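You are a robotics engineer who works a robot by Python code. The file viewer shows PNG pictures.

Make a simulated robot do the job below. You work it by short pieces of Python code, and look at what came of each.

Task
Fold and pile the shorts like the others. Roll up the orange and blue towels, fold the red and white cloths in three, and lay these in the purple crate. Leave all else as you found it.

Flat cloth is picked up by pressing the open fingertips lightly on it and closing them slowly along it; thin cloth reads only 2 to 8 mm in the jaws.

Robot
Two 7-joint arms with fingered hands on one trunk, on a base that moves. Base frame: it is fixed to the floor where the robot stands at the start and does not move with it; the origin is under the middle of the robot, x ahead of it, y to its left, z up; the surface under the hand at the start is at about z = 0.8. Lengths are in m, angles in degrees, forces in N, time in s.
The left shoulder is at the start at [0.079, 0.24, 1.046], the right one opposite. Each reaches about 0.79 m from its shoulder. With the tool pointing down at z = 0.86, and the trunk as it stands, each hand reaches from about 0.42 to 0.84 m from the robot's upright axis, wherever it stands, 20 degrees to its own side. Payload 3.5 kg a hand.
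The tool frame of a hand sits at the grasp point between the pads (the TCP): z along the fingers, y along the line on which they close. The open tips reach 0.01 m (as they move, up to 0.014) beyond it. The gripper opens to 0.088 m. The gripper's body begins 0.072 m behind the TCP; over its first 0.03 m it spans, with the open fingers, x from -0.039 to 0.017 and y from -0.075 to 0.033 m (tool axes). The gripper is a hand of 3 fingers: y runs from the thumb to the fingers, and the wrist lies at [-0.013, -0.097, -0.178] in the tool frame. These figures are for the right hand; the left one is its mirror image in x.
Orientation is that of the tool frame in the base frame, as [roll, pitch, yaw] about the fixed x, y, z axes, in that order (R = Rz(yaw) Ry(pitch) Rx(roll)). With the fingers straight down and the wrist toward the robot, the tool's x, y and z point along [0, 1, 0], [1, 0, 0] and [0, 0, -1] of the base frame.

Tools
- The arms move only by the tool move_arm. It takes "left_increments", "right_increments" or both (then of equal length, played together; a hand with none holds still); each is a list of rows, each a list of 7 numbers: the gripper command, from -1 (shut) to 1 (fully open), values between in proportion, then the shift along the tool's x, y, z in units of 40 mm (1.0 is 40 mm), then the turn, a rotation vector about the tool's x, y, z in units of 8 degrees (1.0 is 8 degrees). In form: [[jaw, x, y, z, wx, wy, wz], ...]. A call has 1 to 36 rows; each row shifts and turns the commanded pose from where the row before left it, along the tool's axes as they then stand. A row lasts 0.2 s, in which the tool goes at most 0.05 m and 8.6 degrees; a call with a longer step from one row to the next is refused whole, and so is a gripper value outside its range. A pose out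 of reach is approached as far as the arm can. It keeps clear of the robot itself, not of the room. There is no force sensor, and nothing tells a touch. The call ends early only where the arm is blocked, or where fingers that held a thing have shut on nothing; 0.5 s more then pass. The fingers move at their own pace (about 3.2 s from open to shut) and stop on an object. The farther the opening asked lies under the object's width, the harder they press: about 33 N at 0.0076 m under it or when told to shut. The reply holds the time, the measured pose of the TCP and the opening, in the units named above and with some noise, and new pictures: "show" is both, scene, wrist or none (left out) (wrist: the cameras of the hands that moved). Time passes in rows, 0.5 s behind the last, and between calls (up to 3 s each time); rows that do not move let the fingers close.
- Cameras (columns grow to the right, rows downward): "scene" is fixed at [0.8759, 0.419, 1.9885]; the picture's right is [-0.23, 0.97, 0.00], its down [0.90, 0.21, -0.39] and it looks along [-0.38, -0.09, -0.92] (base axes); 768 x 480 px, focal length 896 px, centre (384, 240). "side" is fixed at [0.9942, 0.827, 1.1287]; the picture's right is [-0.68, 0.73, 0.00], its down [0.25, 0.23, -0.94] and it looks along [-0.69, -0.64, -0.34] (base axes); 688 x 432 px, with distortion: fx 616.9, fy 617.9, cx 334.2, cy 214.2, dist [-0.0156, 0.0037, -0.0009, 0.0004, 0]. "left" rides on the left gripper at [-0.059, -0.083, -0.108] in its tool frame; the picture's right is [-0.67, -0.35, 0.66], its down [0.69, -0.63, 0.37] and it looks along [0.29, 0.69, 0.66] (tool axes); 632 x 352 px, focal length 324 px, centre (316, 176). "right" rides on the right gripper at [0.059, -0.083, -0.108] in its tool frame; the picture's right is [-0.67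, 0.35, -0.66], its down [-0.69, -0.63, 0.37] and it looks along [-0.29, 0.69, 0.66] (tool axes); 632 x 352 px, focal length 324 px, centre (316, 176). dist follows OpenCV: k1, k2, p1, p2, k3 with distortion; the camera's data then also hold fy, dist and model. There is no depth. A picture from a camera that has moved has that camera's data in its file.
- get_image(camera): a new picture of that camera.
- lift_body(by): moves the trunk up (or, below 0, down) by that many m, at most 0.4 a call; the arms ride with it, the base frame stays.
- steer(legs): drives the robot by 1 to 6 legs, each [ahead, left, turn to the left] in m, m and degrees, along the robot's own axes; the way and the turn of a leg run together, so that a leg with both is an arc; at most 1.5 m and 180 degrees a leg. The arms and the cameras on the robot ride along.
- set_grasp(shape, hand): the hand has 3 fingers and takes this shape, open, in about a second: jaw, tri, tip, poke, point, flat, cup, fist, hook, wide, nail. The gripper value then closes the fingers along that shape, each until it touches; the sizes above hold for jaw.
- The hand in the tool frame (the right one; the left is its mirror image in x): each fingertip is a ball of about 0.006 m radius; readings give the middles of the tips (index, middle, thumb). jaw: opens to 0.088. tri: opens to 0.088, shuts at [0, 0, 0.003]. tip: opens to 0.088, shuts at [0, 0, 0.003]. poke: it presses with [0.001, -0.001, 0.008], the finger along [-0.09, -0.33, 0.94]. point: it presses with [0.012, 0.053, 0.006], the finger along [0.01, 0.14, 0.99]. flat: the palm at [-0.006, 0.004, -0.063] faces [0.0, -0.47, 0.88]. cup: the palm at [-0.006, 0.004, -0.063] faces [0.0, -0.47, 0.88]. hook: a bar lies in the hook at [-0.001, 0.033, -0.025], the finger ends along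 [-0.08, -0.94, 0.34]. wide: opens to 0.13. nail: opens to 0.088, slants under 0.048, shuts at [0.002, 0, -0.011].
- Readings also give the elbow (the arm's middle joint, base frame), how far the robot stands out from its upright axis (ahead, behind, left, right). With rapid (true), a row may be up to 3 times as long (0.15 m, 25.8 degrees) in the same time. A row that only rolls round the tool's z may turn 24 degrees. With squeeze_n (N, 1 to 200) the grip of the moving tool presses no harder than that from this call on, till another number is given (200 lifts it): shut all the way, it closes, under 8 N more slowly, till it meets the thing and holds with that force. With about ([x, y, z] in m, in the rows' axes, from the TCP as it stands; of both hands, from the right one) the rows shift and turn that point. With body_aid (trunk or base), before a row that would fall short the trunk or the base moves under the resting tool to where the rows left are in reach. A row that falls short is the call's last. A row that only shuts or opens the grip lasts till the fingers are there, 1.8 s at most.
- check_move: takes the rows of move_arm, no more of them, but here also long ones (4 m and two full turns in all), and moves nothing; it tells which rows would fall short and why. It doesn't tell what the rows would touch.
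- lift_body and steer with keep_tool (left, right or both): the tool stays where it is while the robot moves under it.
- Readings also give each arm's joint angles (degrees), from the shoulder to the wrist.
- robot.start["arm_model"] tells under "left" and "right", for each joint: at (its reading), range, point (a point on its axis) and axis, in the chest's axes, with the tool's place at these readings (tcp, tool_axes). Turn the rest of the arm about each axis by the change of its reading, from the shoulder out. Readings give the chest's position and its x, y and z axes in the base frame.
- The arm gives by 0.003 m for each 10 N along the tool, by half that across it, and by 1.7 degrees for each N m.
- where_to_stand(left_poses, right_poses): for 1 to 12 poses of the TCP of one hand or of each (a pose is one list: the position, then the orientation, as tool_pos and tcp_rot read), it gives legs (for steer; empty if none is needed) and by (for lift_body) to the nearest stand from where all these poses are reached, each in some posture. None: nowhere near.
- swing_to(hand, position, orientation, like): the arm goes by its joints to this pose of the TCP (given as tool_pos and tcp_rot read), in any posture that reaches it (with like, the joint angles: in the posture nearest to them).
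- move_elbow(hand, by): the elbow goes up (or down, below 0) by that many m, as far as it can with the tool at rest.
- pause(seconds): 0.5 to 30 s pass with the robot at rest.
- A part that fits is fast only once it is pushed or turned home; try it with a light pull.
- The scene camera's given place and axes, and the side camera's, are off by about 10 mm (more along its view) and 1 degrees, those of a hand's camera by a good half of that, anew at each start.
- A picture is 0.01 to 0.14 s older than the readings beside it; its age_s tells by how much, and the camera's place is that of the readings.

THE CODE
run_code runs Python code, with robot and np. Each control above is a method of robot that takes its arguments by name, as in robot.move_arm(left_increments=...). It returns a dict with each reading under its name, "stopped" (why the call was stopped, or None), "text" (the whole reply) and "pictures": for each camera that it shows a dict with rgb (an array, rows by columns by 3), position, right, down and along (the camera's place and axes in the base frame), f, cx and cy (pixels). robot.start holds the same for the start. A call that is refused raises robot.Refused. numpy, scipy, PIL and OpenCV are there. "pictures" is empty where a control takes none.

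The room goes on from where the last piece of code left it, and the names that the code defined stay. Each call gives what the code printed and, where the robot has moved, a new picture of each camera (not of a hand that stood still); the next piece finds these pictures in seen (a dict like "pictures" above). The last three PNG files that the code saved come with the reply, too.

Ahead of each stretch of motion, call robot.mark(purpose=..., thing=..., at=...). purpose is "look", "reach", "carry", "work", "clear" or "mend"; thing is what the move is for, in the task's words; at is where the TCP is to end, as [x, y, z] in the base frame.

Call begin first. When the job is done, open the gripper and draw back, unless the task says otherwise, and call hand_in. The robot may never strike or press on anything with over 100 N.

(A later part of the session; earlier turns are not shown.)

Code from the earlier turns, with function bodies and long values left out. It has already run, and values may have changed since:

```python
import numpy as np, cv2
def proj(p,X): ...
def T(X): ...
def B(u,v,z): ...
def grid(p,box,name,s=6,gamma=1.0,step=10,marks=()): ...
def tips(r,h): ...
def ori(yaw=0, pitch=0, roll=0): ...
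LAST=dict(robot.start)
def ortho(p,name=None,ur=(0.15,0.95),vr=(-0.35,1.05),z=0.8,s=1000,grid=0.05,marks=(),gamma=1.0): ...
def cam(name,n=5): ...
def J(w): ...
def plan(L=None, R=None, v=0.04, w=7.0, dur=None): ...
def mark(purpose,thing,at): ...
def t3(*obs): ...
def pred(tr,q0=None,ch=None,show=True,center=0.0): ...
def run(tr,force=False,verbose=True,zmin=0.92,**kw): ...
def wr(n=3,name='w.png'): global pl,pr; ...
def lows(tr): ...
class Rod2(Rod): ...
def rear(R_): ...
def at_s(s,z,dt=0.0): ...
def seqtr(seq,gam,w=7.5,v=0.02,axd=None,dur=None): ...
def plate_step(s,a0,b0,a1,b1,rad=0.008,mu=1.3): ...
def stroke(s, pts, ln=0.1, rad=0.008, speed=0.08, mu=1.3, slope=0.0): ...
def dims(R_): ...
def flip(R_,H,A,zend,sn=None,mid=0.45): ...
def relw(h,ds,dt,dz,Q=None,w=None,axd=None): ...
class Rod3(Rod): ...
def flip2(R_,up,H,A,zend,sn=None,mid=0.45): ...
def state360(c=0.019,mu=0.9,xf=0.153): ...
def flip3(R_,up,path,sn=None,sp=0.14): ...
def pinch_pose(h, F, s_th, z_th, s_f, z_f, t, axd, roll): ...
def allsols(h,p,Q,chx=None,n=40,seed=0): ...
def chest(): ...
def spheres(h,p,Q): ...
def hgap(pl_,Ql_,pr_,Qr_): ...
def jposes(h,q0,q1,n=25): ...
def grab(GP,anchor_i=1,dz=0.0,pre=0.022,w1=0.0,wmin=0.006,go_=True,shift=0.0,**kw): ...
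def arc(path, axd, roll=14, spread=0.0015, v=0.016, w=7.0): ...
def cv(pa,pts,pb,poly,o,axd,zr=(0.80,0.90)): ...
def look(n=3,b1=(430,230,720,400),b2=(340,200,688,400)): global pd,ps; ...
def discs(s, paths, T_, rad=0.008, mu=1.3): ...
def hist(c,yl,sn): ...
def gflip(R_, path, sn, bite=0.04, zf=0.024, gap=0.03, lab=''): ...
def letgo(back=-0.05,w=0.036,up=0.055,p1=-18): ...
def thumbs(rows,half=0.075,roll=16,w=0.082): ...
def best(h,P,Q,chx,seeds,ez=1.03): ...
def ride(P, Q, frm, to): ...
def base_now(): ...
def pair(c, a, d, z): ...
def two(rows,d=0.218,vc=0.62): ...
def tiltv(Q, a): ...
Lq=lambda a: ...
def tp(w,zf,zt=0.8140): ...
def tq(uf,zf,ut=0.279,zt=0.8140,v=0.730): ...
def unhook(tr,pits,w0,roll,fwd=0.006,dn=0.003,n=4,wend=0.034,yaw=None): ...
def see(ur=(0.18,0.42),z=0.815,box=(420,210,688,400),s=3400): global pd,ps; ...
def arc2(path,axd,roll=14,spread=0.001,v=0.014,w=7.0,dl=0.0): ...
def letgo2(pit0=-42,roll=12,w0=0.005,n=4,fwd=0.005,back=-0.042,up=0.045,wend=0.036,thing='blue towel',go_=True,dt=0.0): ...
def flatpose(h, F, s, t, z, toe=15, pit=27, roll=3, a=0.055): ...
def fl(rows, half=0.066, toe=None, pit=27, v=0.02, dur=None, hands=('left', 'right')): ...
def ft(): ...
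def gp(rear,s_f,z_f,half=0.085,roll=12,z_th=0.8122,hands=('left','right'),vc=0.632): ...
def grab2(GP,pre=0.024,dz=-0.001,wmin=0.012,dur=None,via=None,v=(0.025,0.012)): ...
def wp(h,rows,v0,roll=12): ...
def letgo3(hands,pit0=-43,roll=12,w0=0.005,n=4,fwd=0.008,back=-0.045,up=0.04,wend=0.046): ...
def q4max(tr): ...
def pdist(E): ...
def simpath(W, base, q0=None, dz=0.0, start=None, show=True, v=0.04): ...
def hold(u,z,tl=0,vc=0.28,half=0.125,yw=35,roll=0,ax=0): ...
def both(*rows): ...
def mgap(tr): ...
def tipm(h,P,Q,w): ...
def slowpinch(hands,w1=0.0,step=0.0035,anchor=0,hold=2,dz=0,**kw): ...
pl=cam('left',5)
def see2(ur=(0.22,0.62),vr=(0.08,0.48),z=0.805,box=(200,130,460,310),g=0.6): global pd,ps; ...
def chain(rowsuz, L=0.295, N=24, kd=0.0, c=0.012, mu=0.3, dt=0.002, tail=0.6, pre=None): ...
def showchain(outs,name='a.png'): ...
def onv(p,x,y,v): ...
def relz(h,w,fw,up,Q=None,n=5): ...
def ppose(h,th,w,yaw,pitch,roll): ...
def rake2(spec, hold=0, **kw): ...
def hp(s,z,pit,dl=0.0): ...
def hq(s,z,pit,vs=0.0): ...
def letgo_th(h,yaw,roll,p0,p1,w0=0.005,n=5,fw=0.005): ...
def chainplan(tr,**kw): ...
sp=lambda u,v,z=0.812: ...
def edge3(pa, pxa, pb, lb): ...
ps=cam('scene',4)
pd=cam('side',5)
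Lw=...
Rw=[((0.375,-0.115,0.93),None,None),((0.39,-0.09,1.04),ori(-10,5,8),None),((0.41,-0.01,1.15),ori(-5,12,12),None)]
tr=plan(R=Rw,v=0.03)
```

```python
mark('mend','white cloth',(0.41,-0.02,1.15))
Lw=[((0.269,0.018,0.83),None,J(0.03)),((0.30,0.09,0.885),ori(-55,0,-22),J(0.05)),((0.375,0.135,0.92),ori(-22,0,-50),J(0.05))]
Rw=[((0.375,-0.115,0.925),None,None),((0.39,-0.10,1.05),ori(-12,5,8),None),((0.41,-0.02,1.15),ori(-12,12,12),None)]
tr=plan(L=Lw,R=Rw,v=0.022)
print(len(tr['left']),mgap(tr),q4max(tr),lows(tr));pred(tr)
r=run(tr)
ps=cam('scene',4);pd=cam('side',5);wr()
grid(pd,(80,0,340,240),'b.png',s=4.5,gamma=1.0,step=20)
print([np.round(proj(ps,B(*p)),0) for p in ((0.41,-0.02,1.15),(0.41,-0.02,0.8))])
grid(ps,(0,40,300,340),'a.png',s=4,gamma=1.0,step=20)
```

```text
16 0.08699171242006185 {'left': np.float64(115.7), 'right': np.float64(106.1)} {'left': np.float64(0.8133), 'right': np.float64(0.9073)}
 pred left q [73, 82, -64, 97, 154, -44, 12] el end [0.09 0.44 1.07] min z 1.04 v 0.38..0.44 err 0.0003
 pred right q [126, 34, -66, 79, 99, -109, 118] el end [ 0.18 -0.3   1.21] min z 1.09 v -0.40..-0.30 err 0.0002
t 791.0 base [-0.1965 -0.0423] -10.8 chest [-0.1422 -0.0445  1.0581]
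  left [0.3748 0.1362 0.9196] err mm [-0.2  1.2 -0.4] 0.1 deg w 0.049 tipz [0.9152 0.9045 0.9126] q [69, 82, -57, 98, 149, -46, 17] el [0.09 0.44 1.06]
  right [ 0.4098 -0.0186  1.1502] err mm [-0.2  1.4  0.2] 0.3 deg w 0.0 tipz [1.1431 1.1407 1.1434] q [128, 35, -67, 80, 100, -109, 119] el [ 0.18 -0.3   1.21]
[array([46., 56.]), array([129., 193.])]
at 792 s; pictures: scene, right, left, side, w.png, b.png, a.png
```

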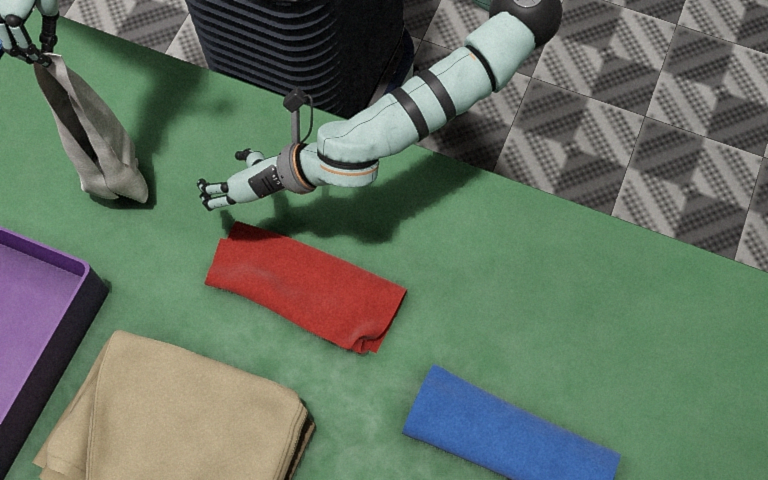

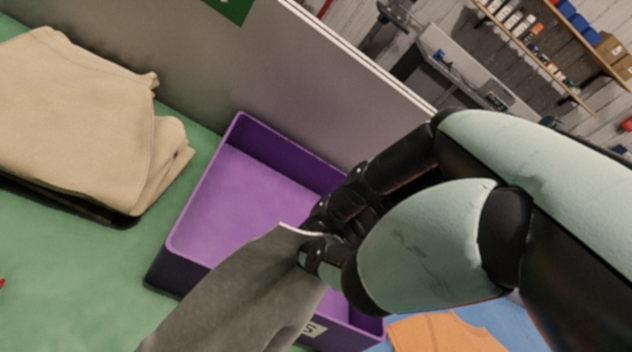

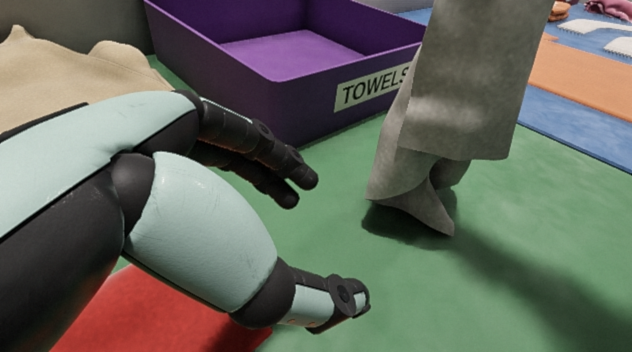

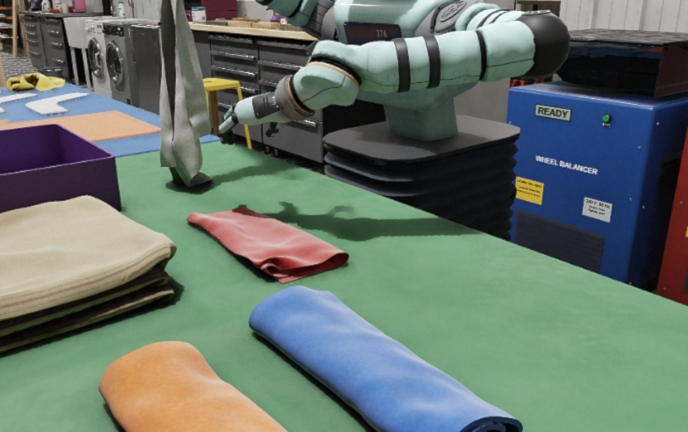

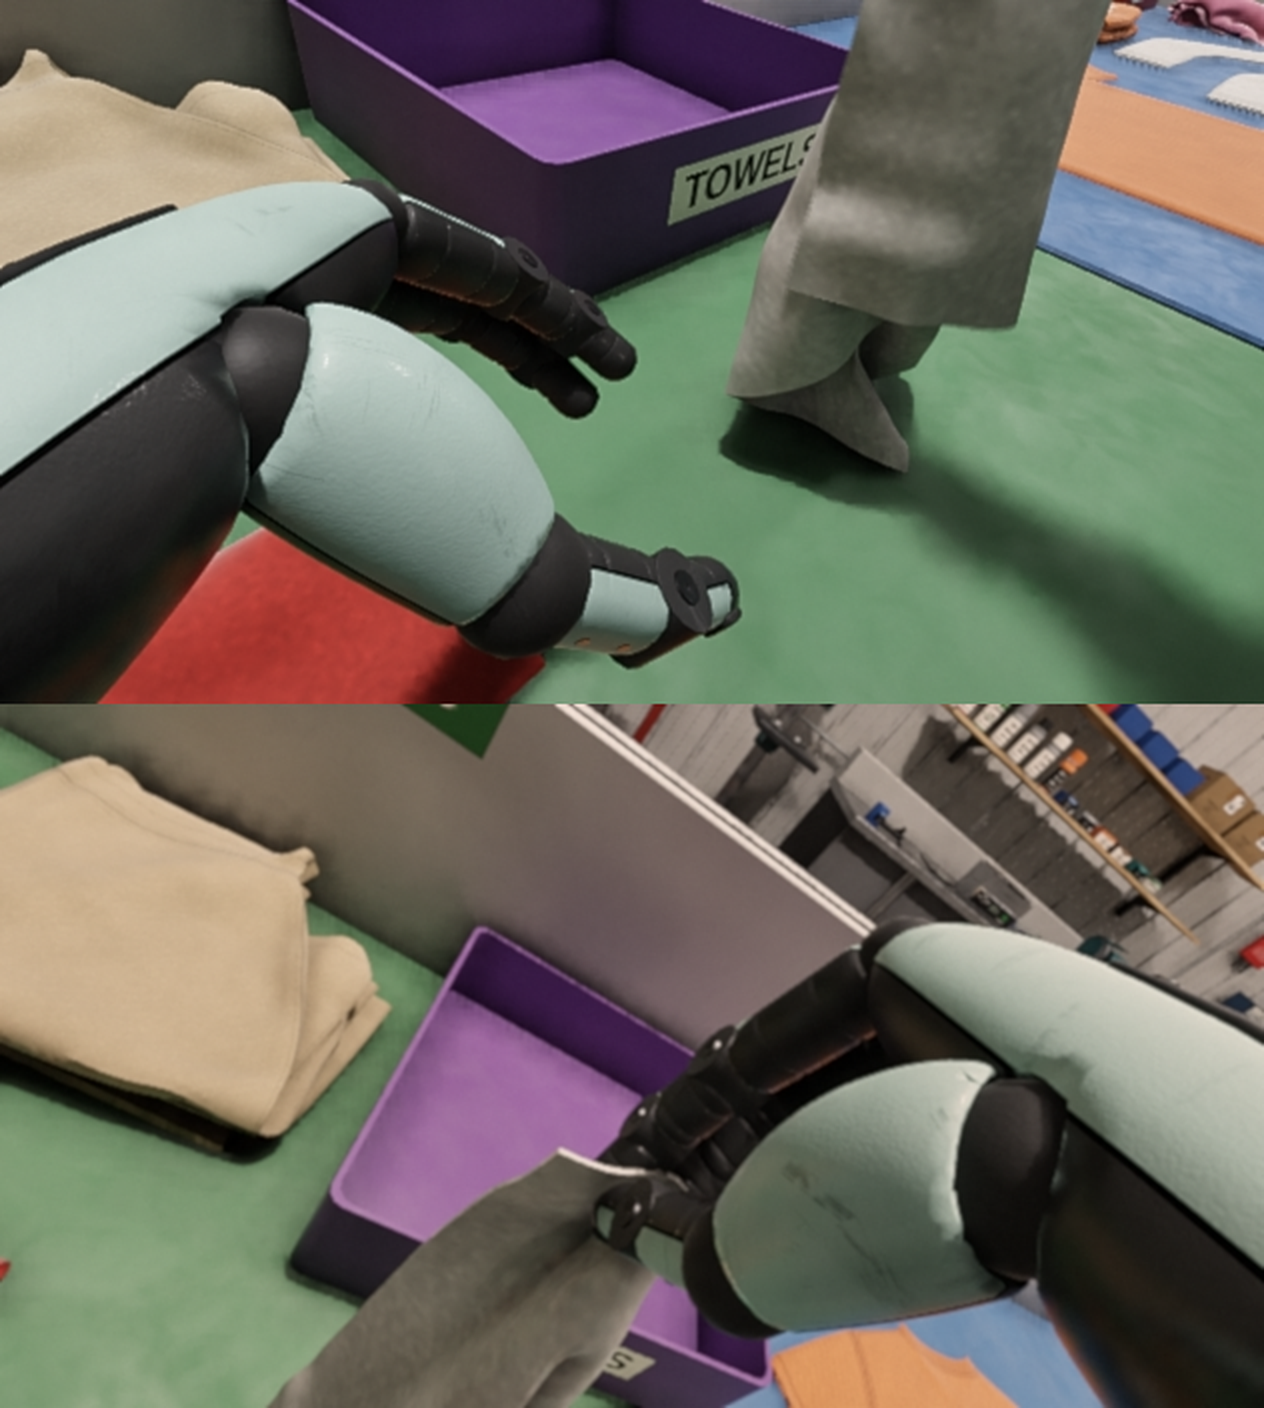

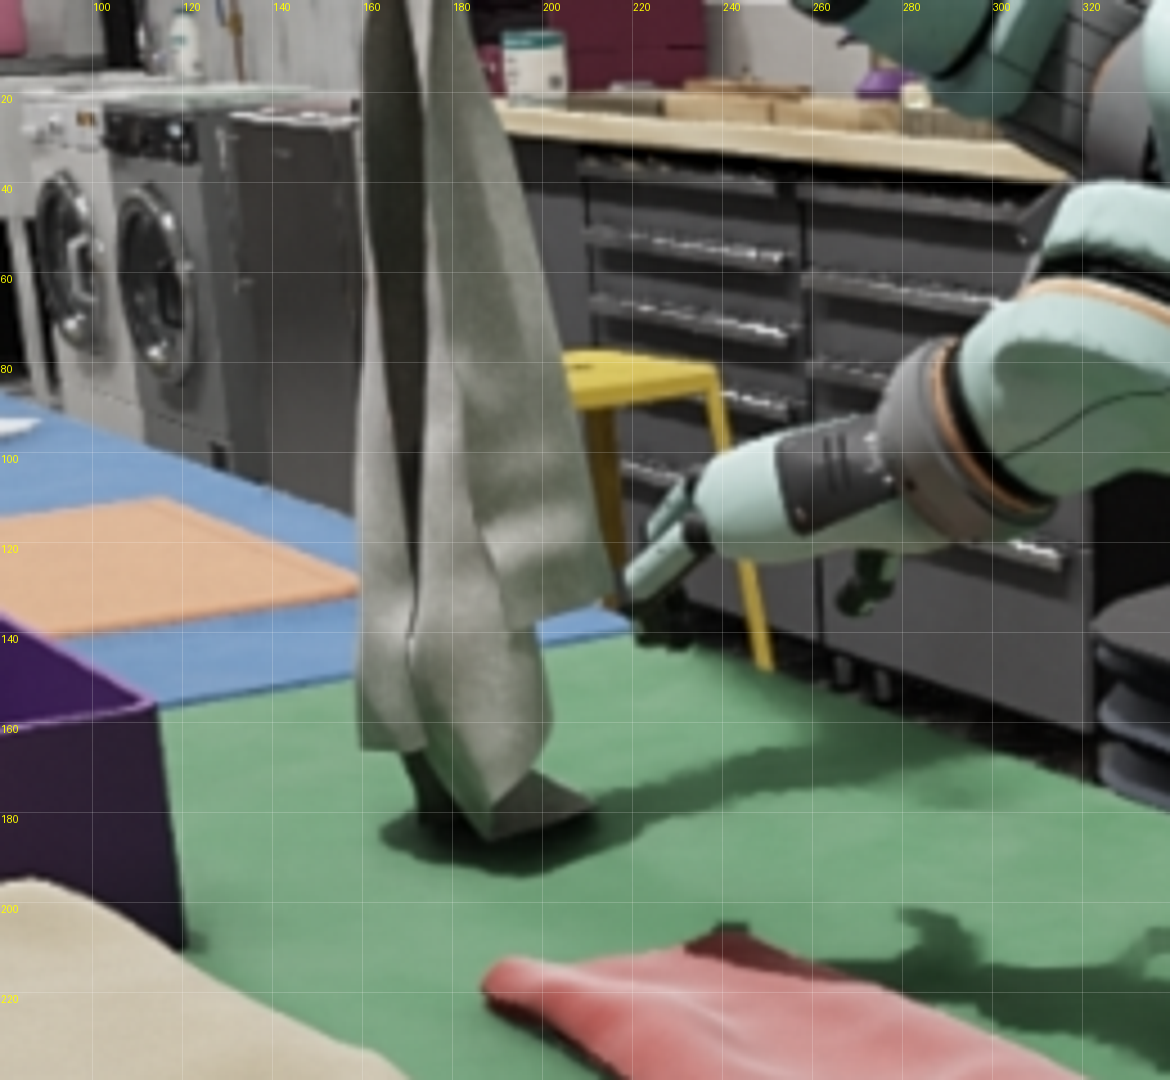

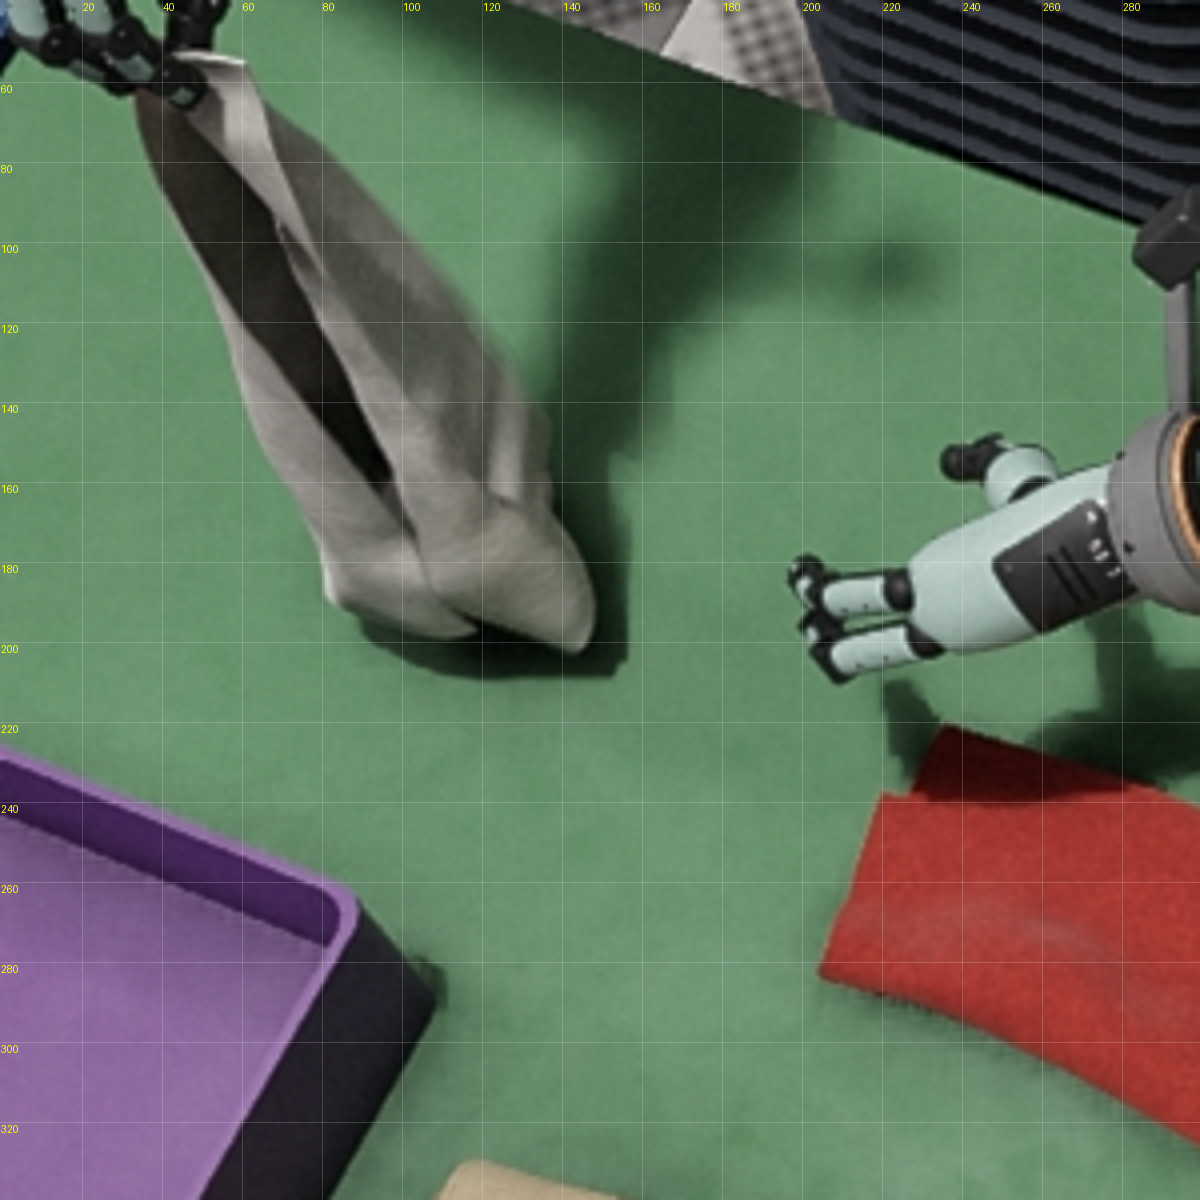

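```python
print(t3((pl,396.5,146),(pd,192.5,138.5),(ps,121,163.5)))
print(t3((pl,396.5,146),(ps,121,163.5)));print(t3((pd,192.5,138.5),(ps,121,163.5)));print(t3((pl,396.5,146),(pd,192.5,138.5)))
print('turn',t3((pl,507,163),(pd,216,132)))
pl=cam('left',5);ps=cam('scene',6);pd=cam('side',6)
grid(pl,(330,0,580,250),'w.png',s=5,gamma=0.8,step=20)
grid(ps,(70,100,170,215),'a.png',s=10,gamma=0.9,step=10)
grid(pd,(145,60,235,195),'b.png',s=9,gamma=0.9,step=10)
```

```text
[0.4102 0.002  0.8927] [[12.2, -5.5], [-1.2, 0.5], [4.6, 5.3]]
[0.4102 0.002  0.8927]
[ 4.115e-01 -1.000e-04  8.905e-01] [[11.6, -4.7], [3.2, 6.3]]
[ 4.115e-01 -1.000e-04  8.905e-01]
[ 0.4038 -0.0085  0.8906] [[-0.5, 0.1], [0.4, -0.4]]
[ 0.4038 -0.0085  0.8906]
[0.4126 0.0148 0.8942] [[0.4, -3.1], [0.8, 1.1]]
[0.4126 0.0148 0.8942]
[ 0.3466 -0.0311  0.8925] [[-0.6, 3.7], [-0.9, -1.2]]
turn [ 0.3466 -0.0311  0.8925]
at 792 s; pictures: w.png, a.png, b.png
```

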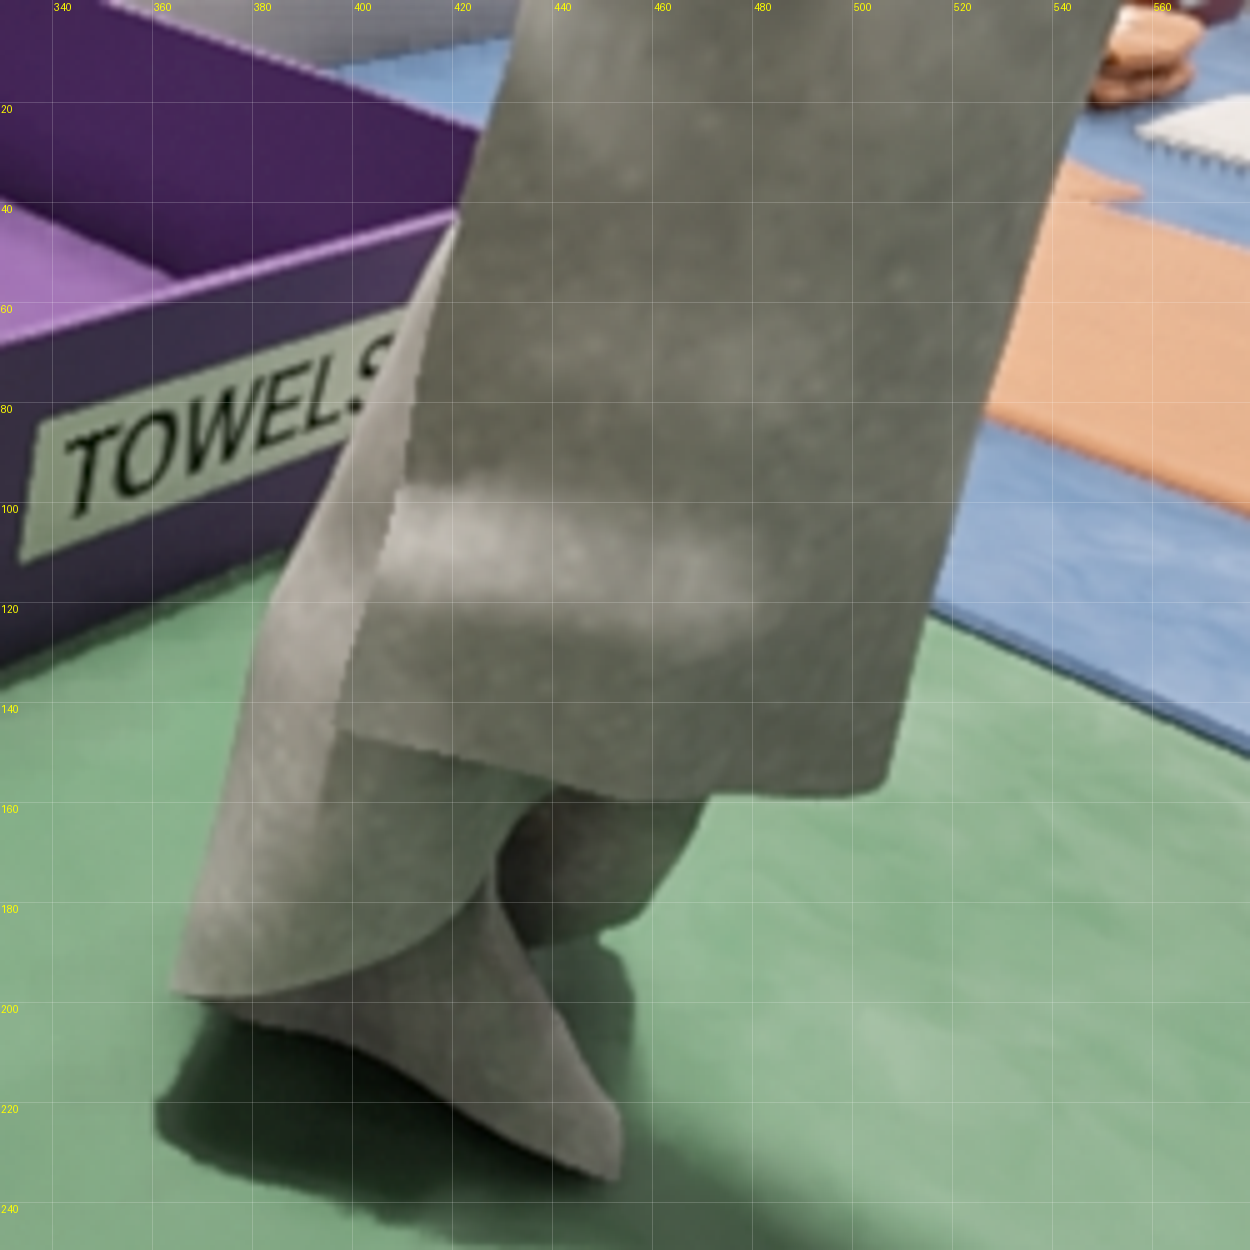

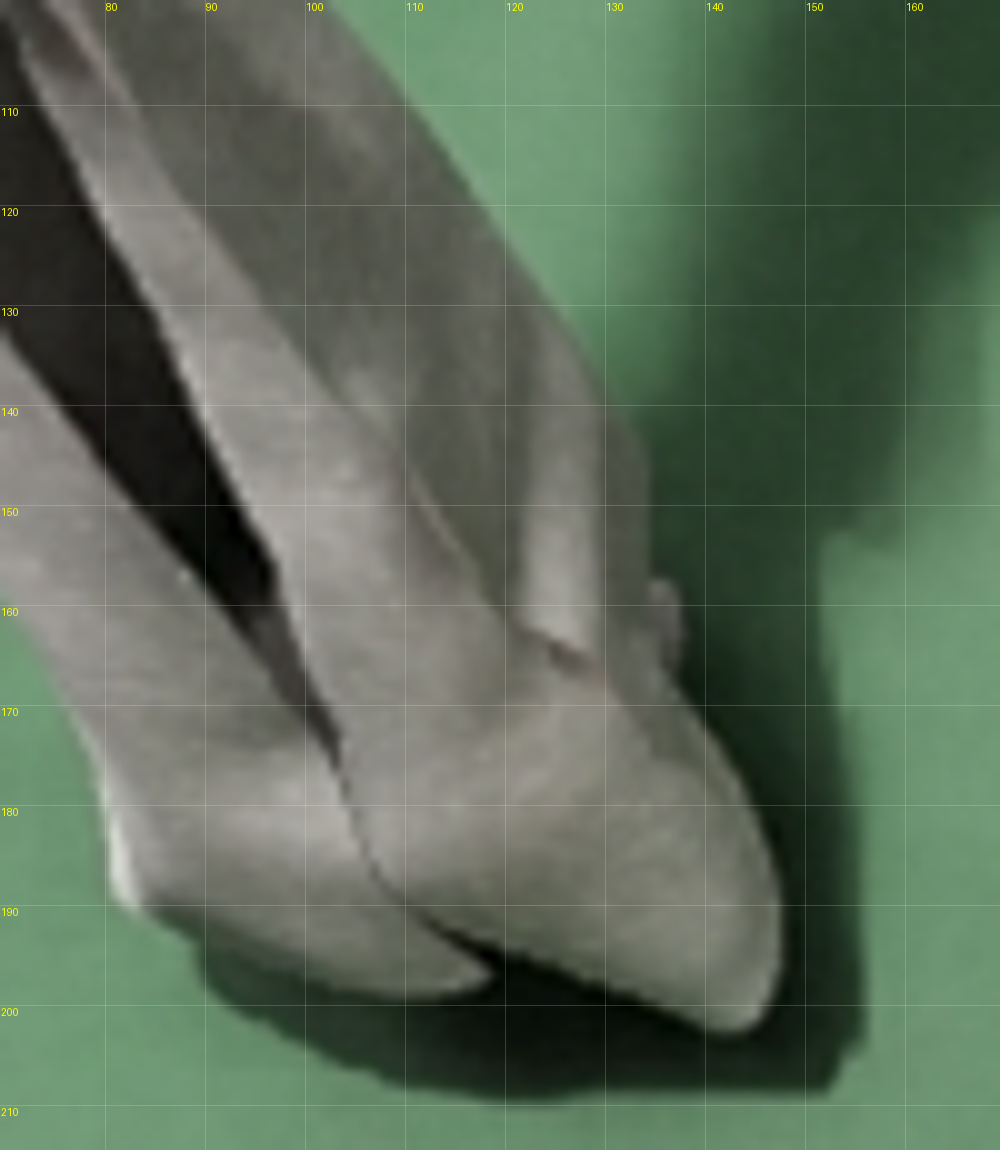

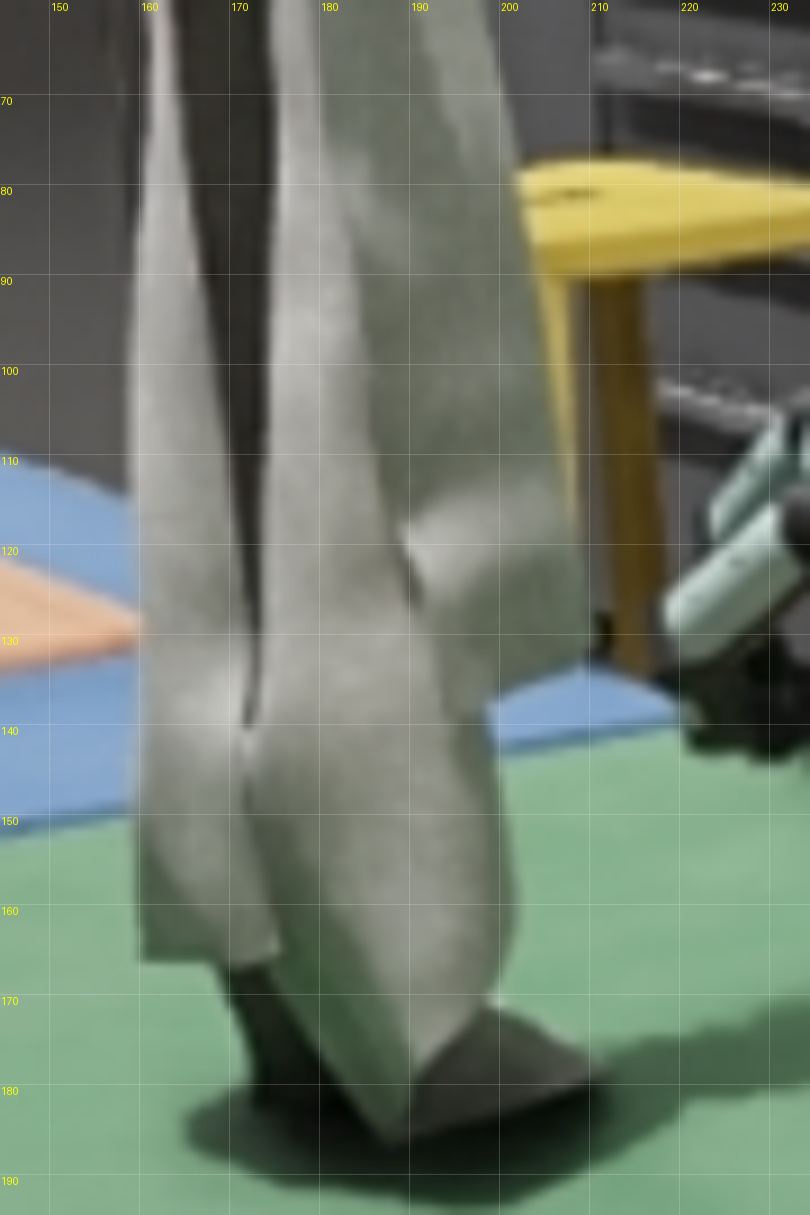

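```python
mark('carry','white cloth',(0.335,0.005,1.125))
tr=plan(R=[((0.395,-0.015,1.128),ori(-4,10,8),None),((0.335,0.005,1.125),ori(15,6,2),None)],v=0.012,w=4)
print(len(tr['right']),mgap(tr),q4max(tr));pred(tr)
r=run(tr)
def look3():
    global pl,ps,pd
    pl=cam('left',4);ps=cam('scene',5);pd=cam('side',5)
    grid(pl,(280,0,632,352),'w.png',s=3.5,gamma=0.8,step=20)
    grid(ps,(40,10,220,230),'a.png',s=5.5,gamma=0.9,step=20)
    grid(pd,(150,40,290,200),'b.png',s=7.5,gamma=0.9,step=20)
```

```text
10 0.1824706210541966 {'right': np.float64(90.4)}
 pred right q [124, 36, -61, 90, 108, -107, 100] el end [ 0.18 -0.31  1.2 ] min z 1.20 v -0.31..-0.30 err 0.0003
t 794.6 base [-0.1965 -0.0423] -10.8 chest [-0.1422 -0.0445  1.0581]
  right [0.3344 0.0056 1.1243] err mm [-0.6  0.6 -0.7] 0.0 deg w 0.0 tipz [1.116  1.1158 1.118 ] q [125, 37, -61, 91, 109, -107, 100] el [ 0.18 -0.31  1.2 ]
at 795 s; pictures: scene, right, side
```

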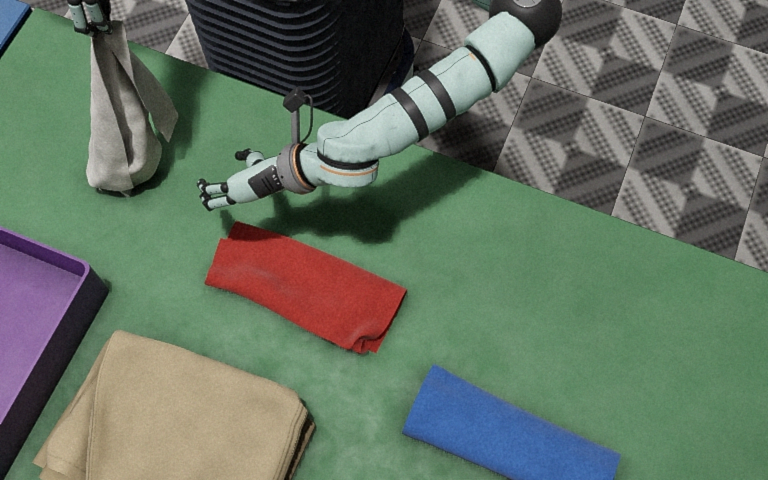

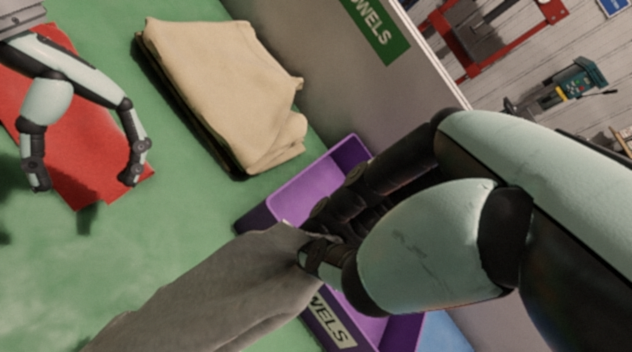

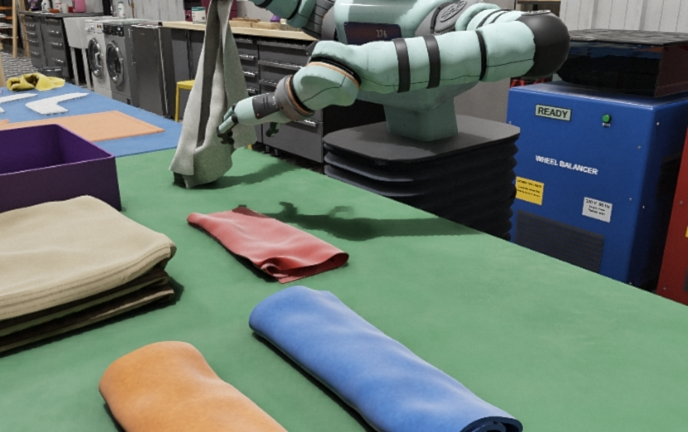

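```python
look3()
```

```text
at 796 s; pictures: w.png, a.png, b.png
```

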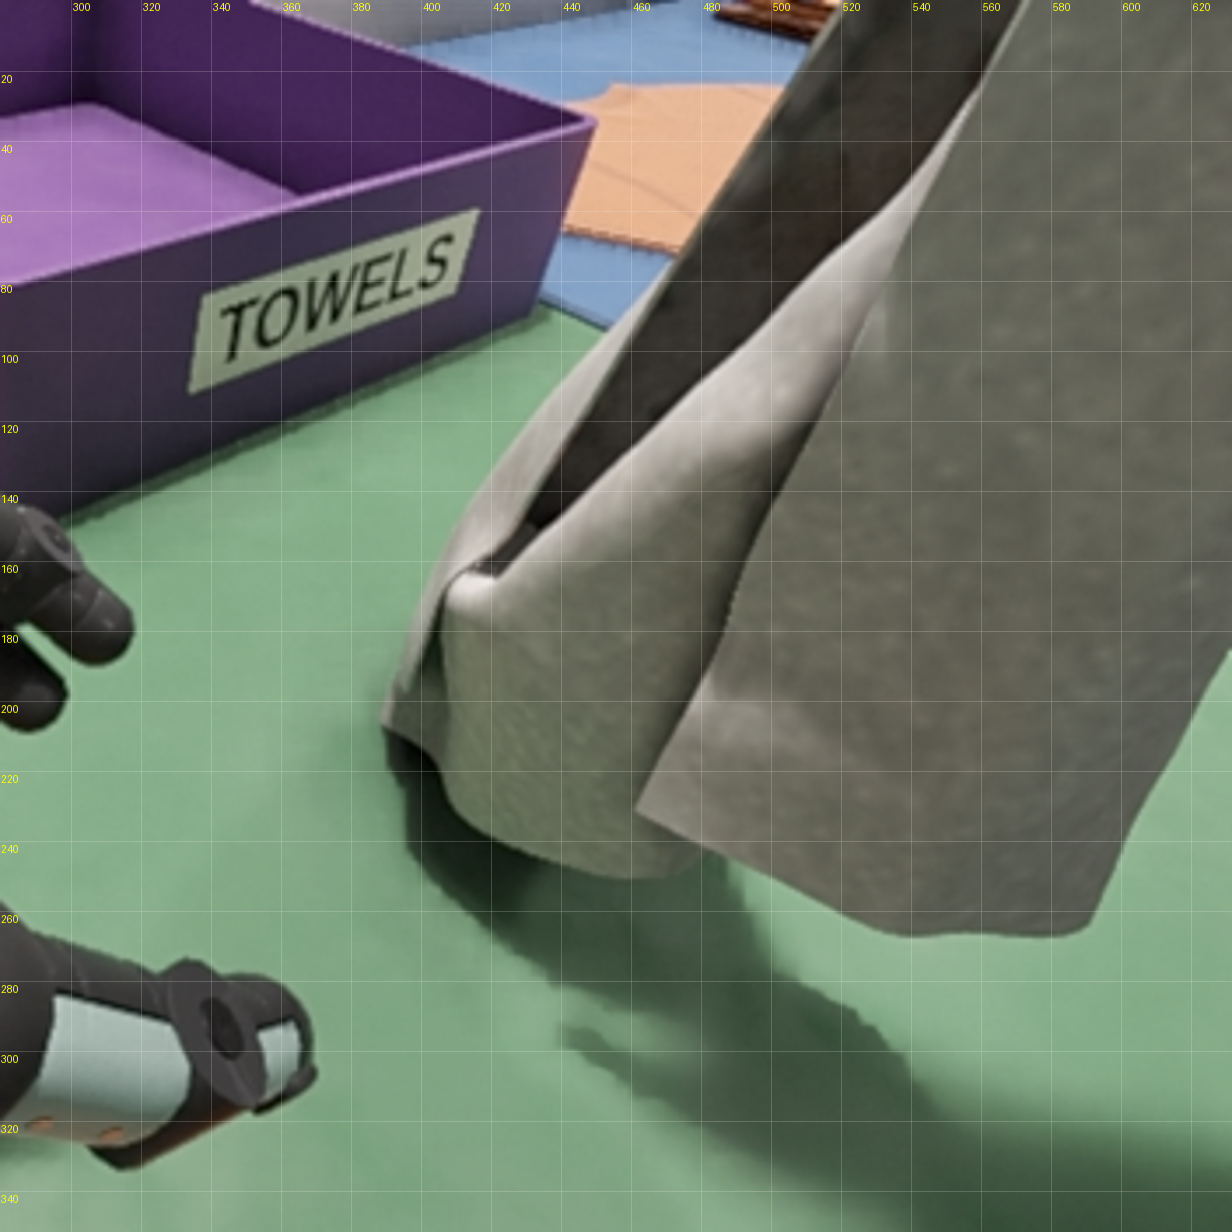

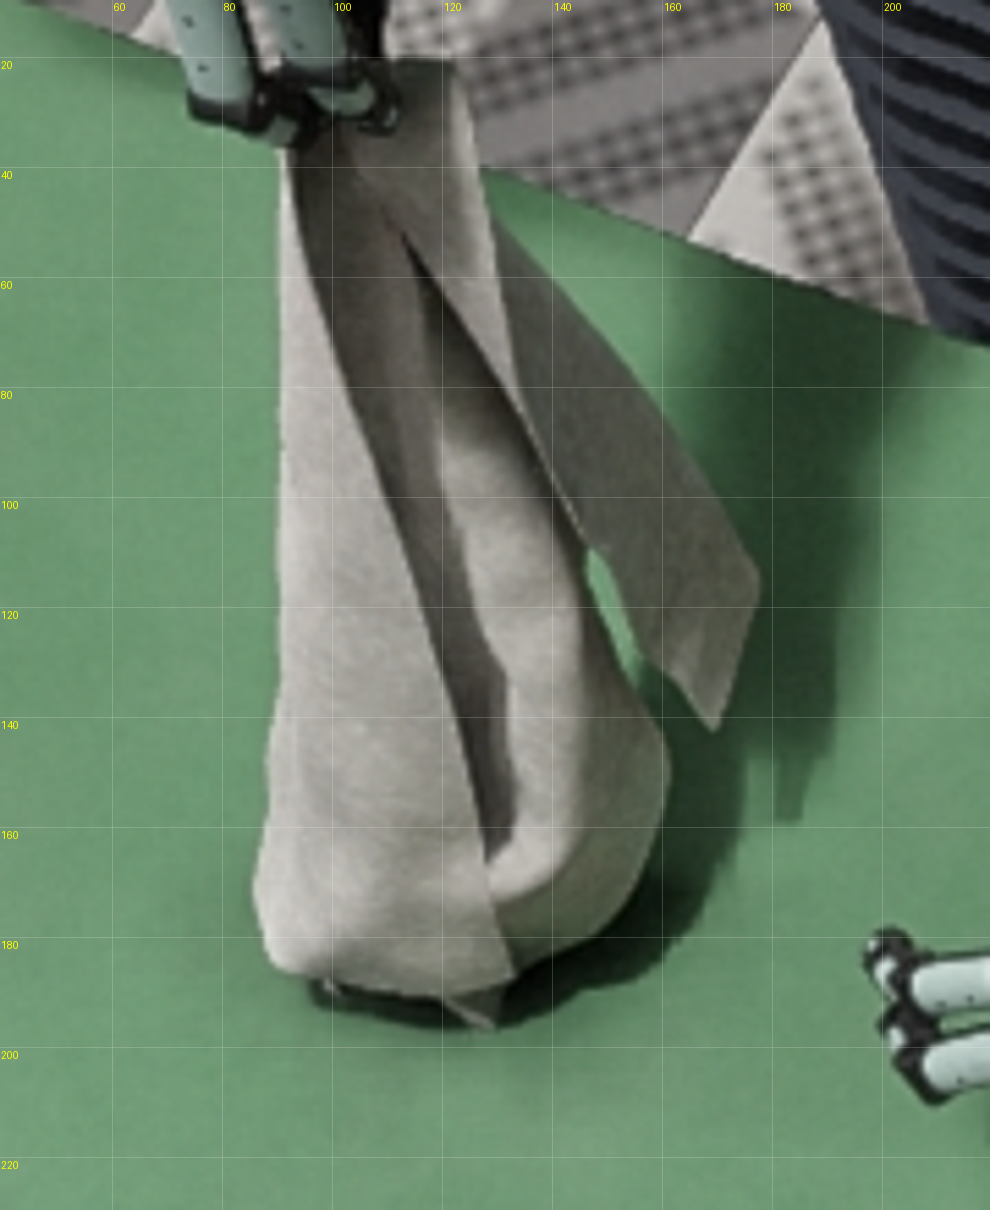

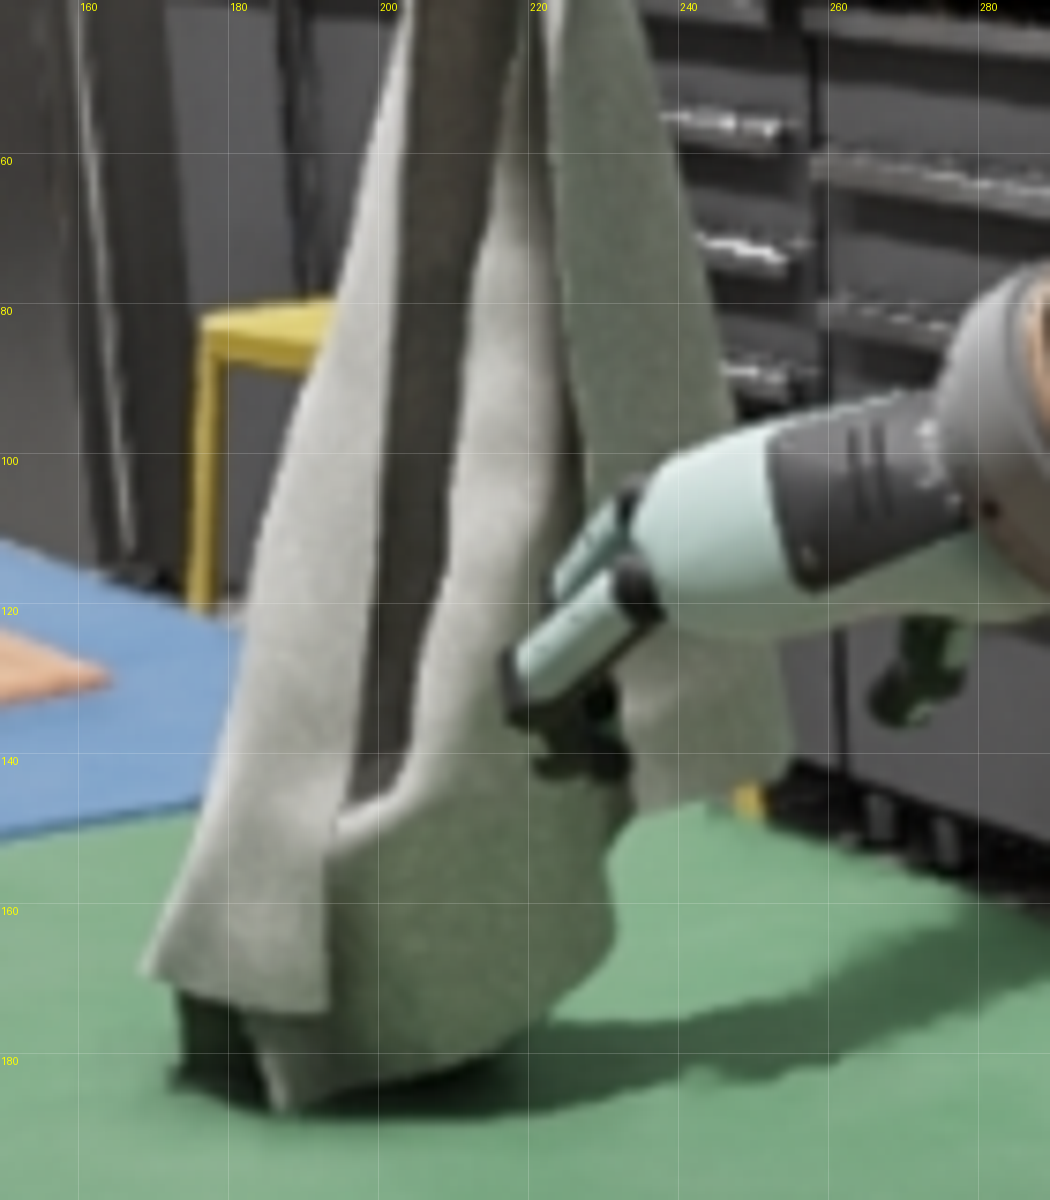

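```python
c1=t3((pl,461,230.5),(ps,169.3,142.5),(pd,234,147.5))
t3((pl,461,230.5),(ps,169.3,142.5));t3((pd,234,147.5),(ps,169.3,142.5));t3((pl,461,230.5),(pd,234,147.5))
a=t3((pl,535,266),(ps,177.7,115))
b=t3((pl,487,182),(ps,156.5,129))
t3((pl,588,265),(pd,255,140))
print('edge',edge3(pl,[(470,214),(480,196),(487,180),(492,160),(505,130)],ps,[(169.3,142.5),(156.5,129)]))
print('body',t3((pl,408,168),(ps,128.5,170),(pd,195,150)))
# check: how the left hand's own tips project in the fixed cameras
for i in range(3):
    X=tips(LAST,'left')[i];print(i,T(X),np.round(proj(ps,X),1),np.round(proj(pd,X),1),np.round(proj(pl,X),1))
grid(ps,(180,130,280,230),'a.png',s=10,gamma=0.7,step=10)
```

```text
[0.3425 0.0289 0.8711] [[-0.3, -1.8], [-0.1, -0.1], [0.6, 0.4]]
[0.3419 0.0283 0.8695] [[-0.0, 0.0], [-0.0, -0.0]]
[0.3434 0.0294 0.8722] [[0.2, -0.0], [-0.2, 0.2]]
[0.3424 0.0286 0.871 ] [[-0.0, -1.8], [0.5, 0.4]]
[0.298  0.0199 0.8714] [[-0.4, -0.0], [-0.0, -0.1]]
[0.3445 0.019  0.9058] [[0.0, -0.0], [0.0, 0.0]]
[ 0.2747 -0.0135  0.8676] [[0.1, 0.5], [-0.1, -0.1]]
edge [[0.3428 0.0248 0.8825]
 [0.3436 0.0211 0.8959]
 [0.345  0.0194 0.9074]
 [0.3479 0.02   0.9212]
 [0.3502 0.0171 0.9397]]
[ 0.4034 -0.0019  0.8705] [[2.9, -2.4], [1.2, 1.1], [-0.0, 0.6]]
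body [ 0.4034 -0.0019  0.8705]
0 [0.402  0.119  0.9211] [201.2 183. ] [228.5 133.2] [304.3 177.8]
1 [0.405  0.1276 0.9104] [207.5 190.6] [230.  141.1] [286.5 196.9]
2 [0.3442 0.1468 0.9185] [239.2 154.9] [269.3 132.4] [350.1 295.6]
at 796 s; pictures: a.png
```

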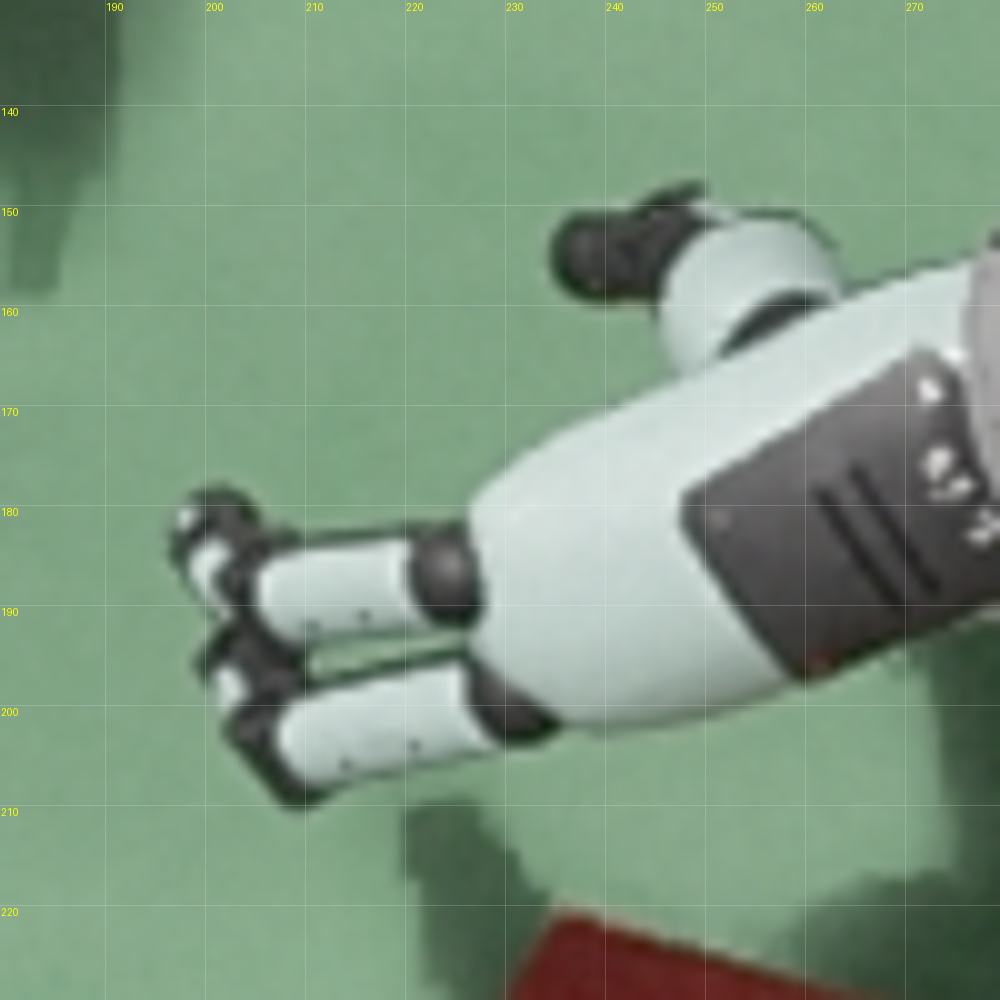

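```python
for yw,pt,rl in [(-48,0,-55),(-48,0,-45),(-55,0,-50),(-40,0,-55),(-48,10,-55),(-60,10,-45)]:
    Q=ori(yw,pt,rl)
    Lw=[((0.362,0.062,0.897),Q,J(0.028)),((0.329,0.021,0.891),Q,J(0.028))]
    tr=plan(L=Lw,v=[0.03,0.012]);print(yw,pt,rl,q4max(tr),round(mgap(tr),3),lows(tr));pred(tr)
print([ (j['range']) for j in robot.start['arm_model']['left']['joints']] if 'joints' in robot.start['arm_model']['left'] else robot.start['arm_model']['left'].keys())
```

```text
-48 0 -55 {'left': np.float64(95.1)} 0.129 {'left': np.float64(0.8759)}
 pred left q [73, 61, -59, 89, 156, -63, 11] el end [0.16 0.38 1.  ] min z 1.00 v 0.37..0.44 err 0.0003
-48 0 -45 {'left': np.float64(95.7)} 0.117 {'left': np.float64(0.8765)}
 pred left q [77, 64, -61, 94, 145, -59, 14] el end [0.16 0.38 1.02] min z 1.02 v 0.38..0.44 err 0.0003
-55 0 -50 {'left': np.float64(95.4)} 0.122 {'left': np.float64(0.8762)}
 pred left q [76, 59, -59, 86, 156, -71, 10] el end [0.17 0.36 1.01] min z 1.01 v 0.36..0.44 err 0.0003
-40 0 -55 {'left': np.float64(96.3)} 0.13 {'left': np.float64(0.8759)}
 pred left q [72, 65, -60, 96, 149, -51, 14] el end [0.14 0.39 1.01] min z 1.01 v 0.39..0.43 err 0.0003
-48 10 -55 {'left': np.float64(95.5)} 0.153 {'left': np.float64(0.8771)}
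 pred left q [66, 60, -52, 91, 157, -59, 0] el end [0.14 0.38 0.98] min z 0.98 v 0.38..0.44 err 0.0003
-60 10 -45 {'left': np.float64(95.9)} 0.141 {'left': np.float64(0.8777)}
 pred left q [73, 58, -55, 86, 156, -70, -2] el end [0.16 0.37 1.  ] min z 1.00 v 0.36..0.44 err 0.0003
dict_keys(['at', 'range', 'point', 'axis', 'slides', 'tcp', 'tool_axes'])
at 796 s; pictures: none, as the robot has not moved
```

```python
print(robot.start['arm_model']['left']['range'])
mark('reach','white cloth',(0.329,0.021,0.891))
Q=ori(-52,3,-50)
Lw=[((0.364,0.058,0.897),Q,J(0.028)),((0.329,0.021,0.891),Q,J(0.028))]
tr=plan(L=Lw,v=[0.022,0.011]);r=run(tr,squeeze_n=25)
```

```text
[[-66.0, 170.0], [-23.0, 147.0], [-147.0, 147.0], [2.0, 144.0], [-164.0, 164.0], [-164.0, 164.0], [-172.0, 172.0]]
t 798.3 base [-0.1965 -0.0423] -10.8 chest [-0.1427 -0.045   1.0595]
  left [0.3285 0.022  0.891 ] err mm [-0.5  1.   0. ] 0.0 deg w 0.0291 tipz [0.888  0.878  0.8827] q [64, 54, -41, 89, 143, -75, 19] el [0.15 0.36 0.96]
at 798 s; pictures: scene, left, side
```

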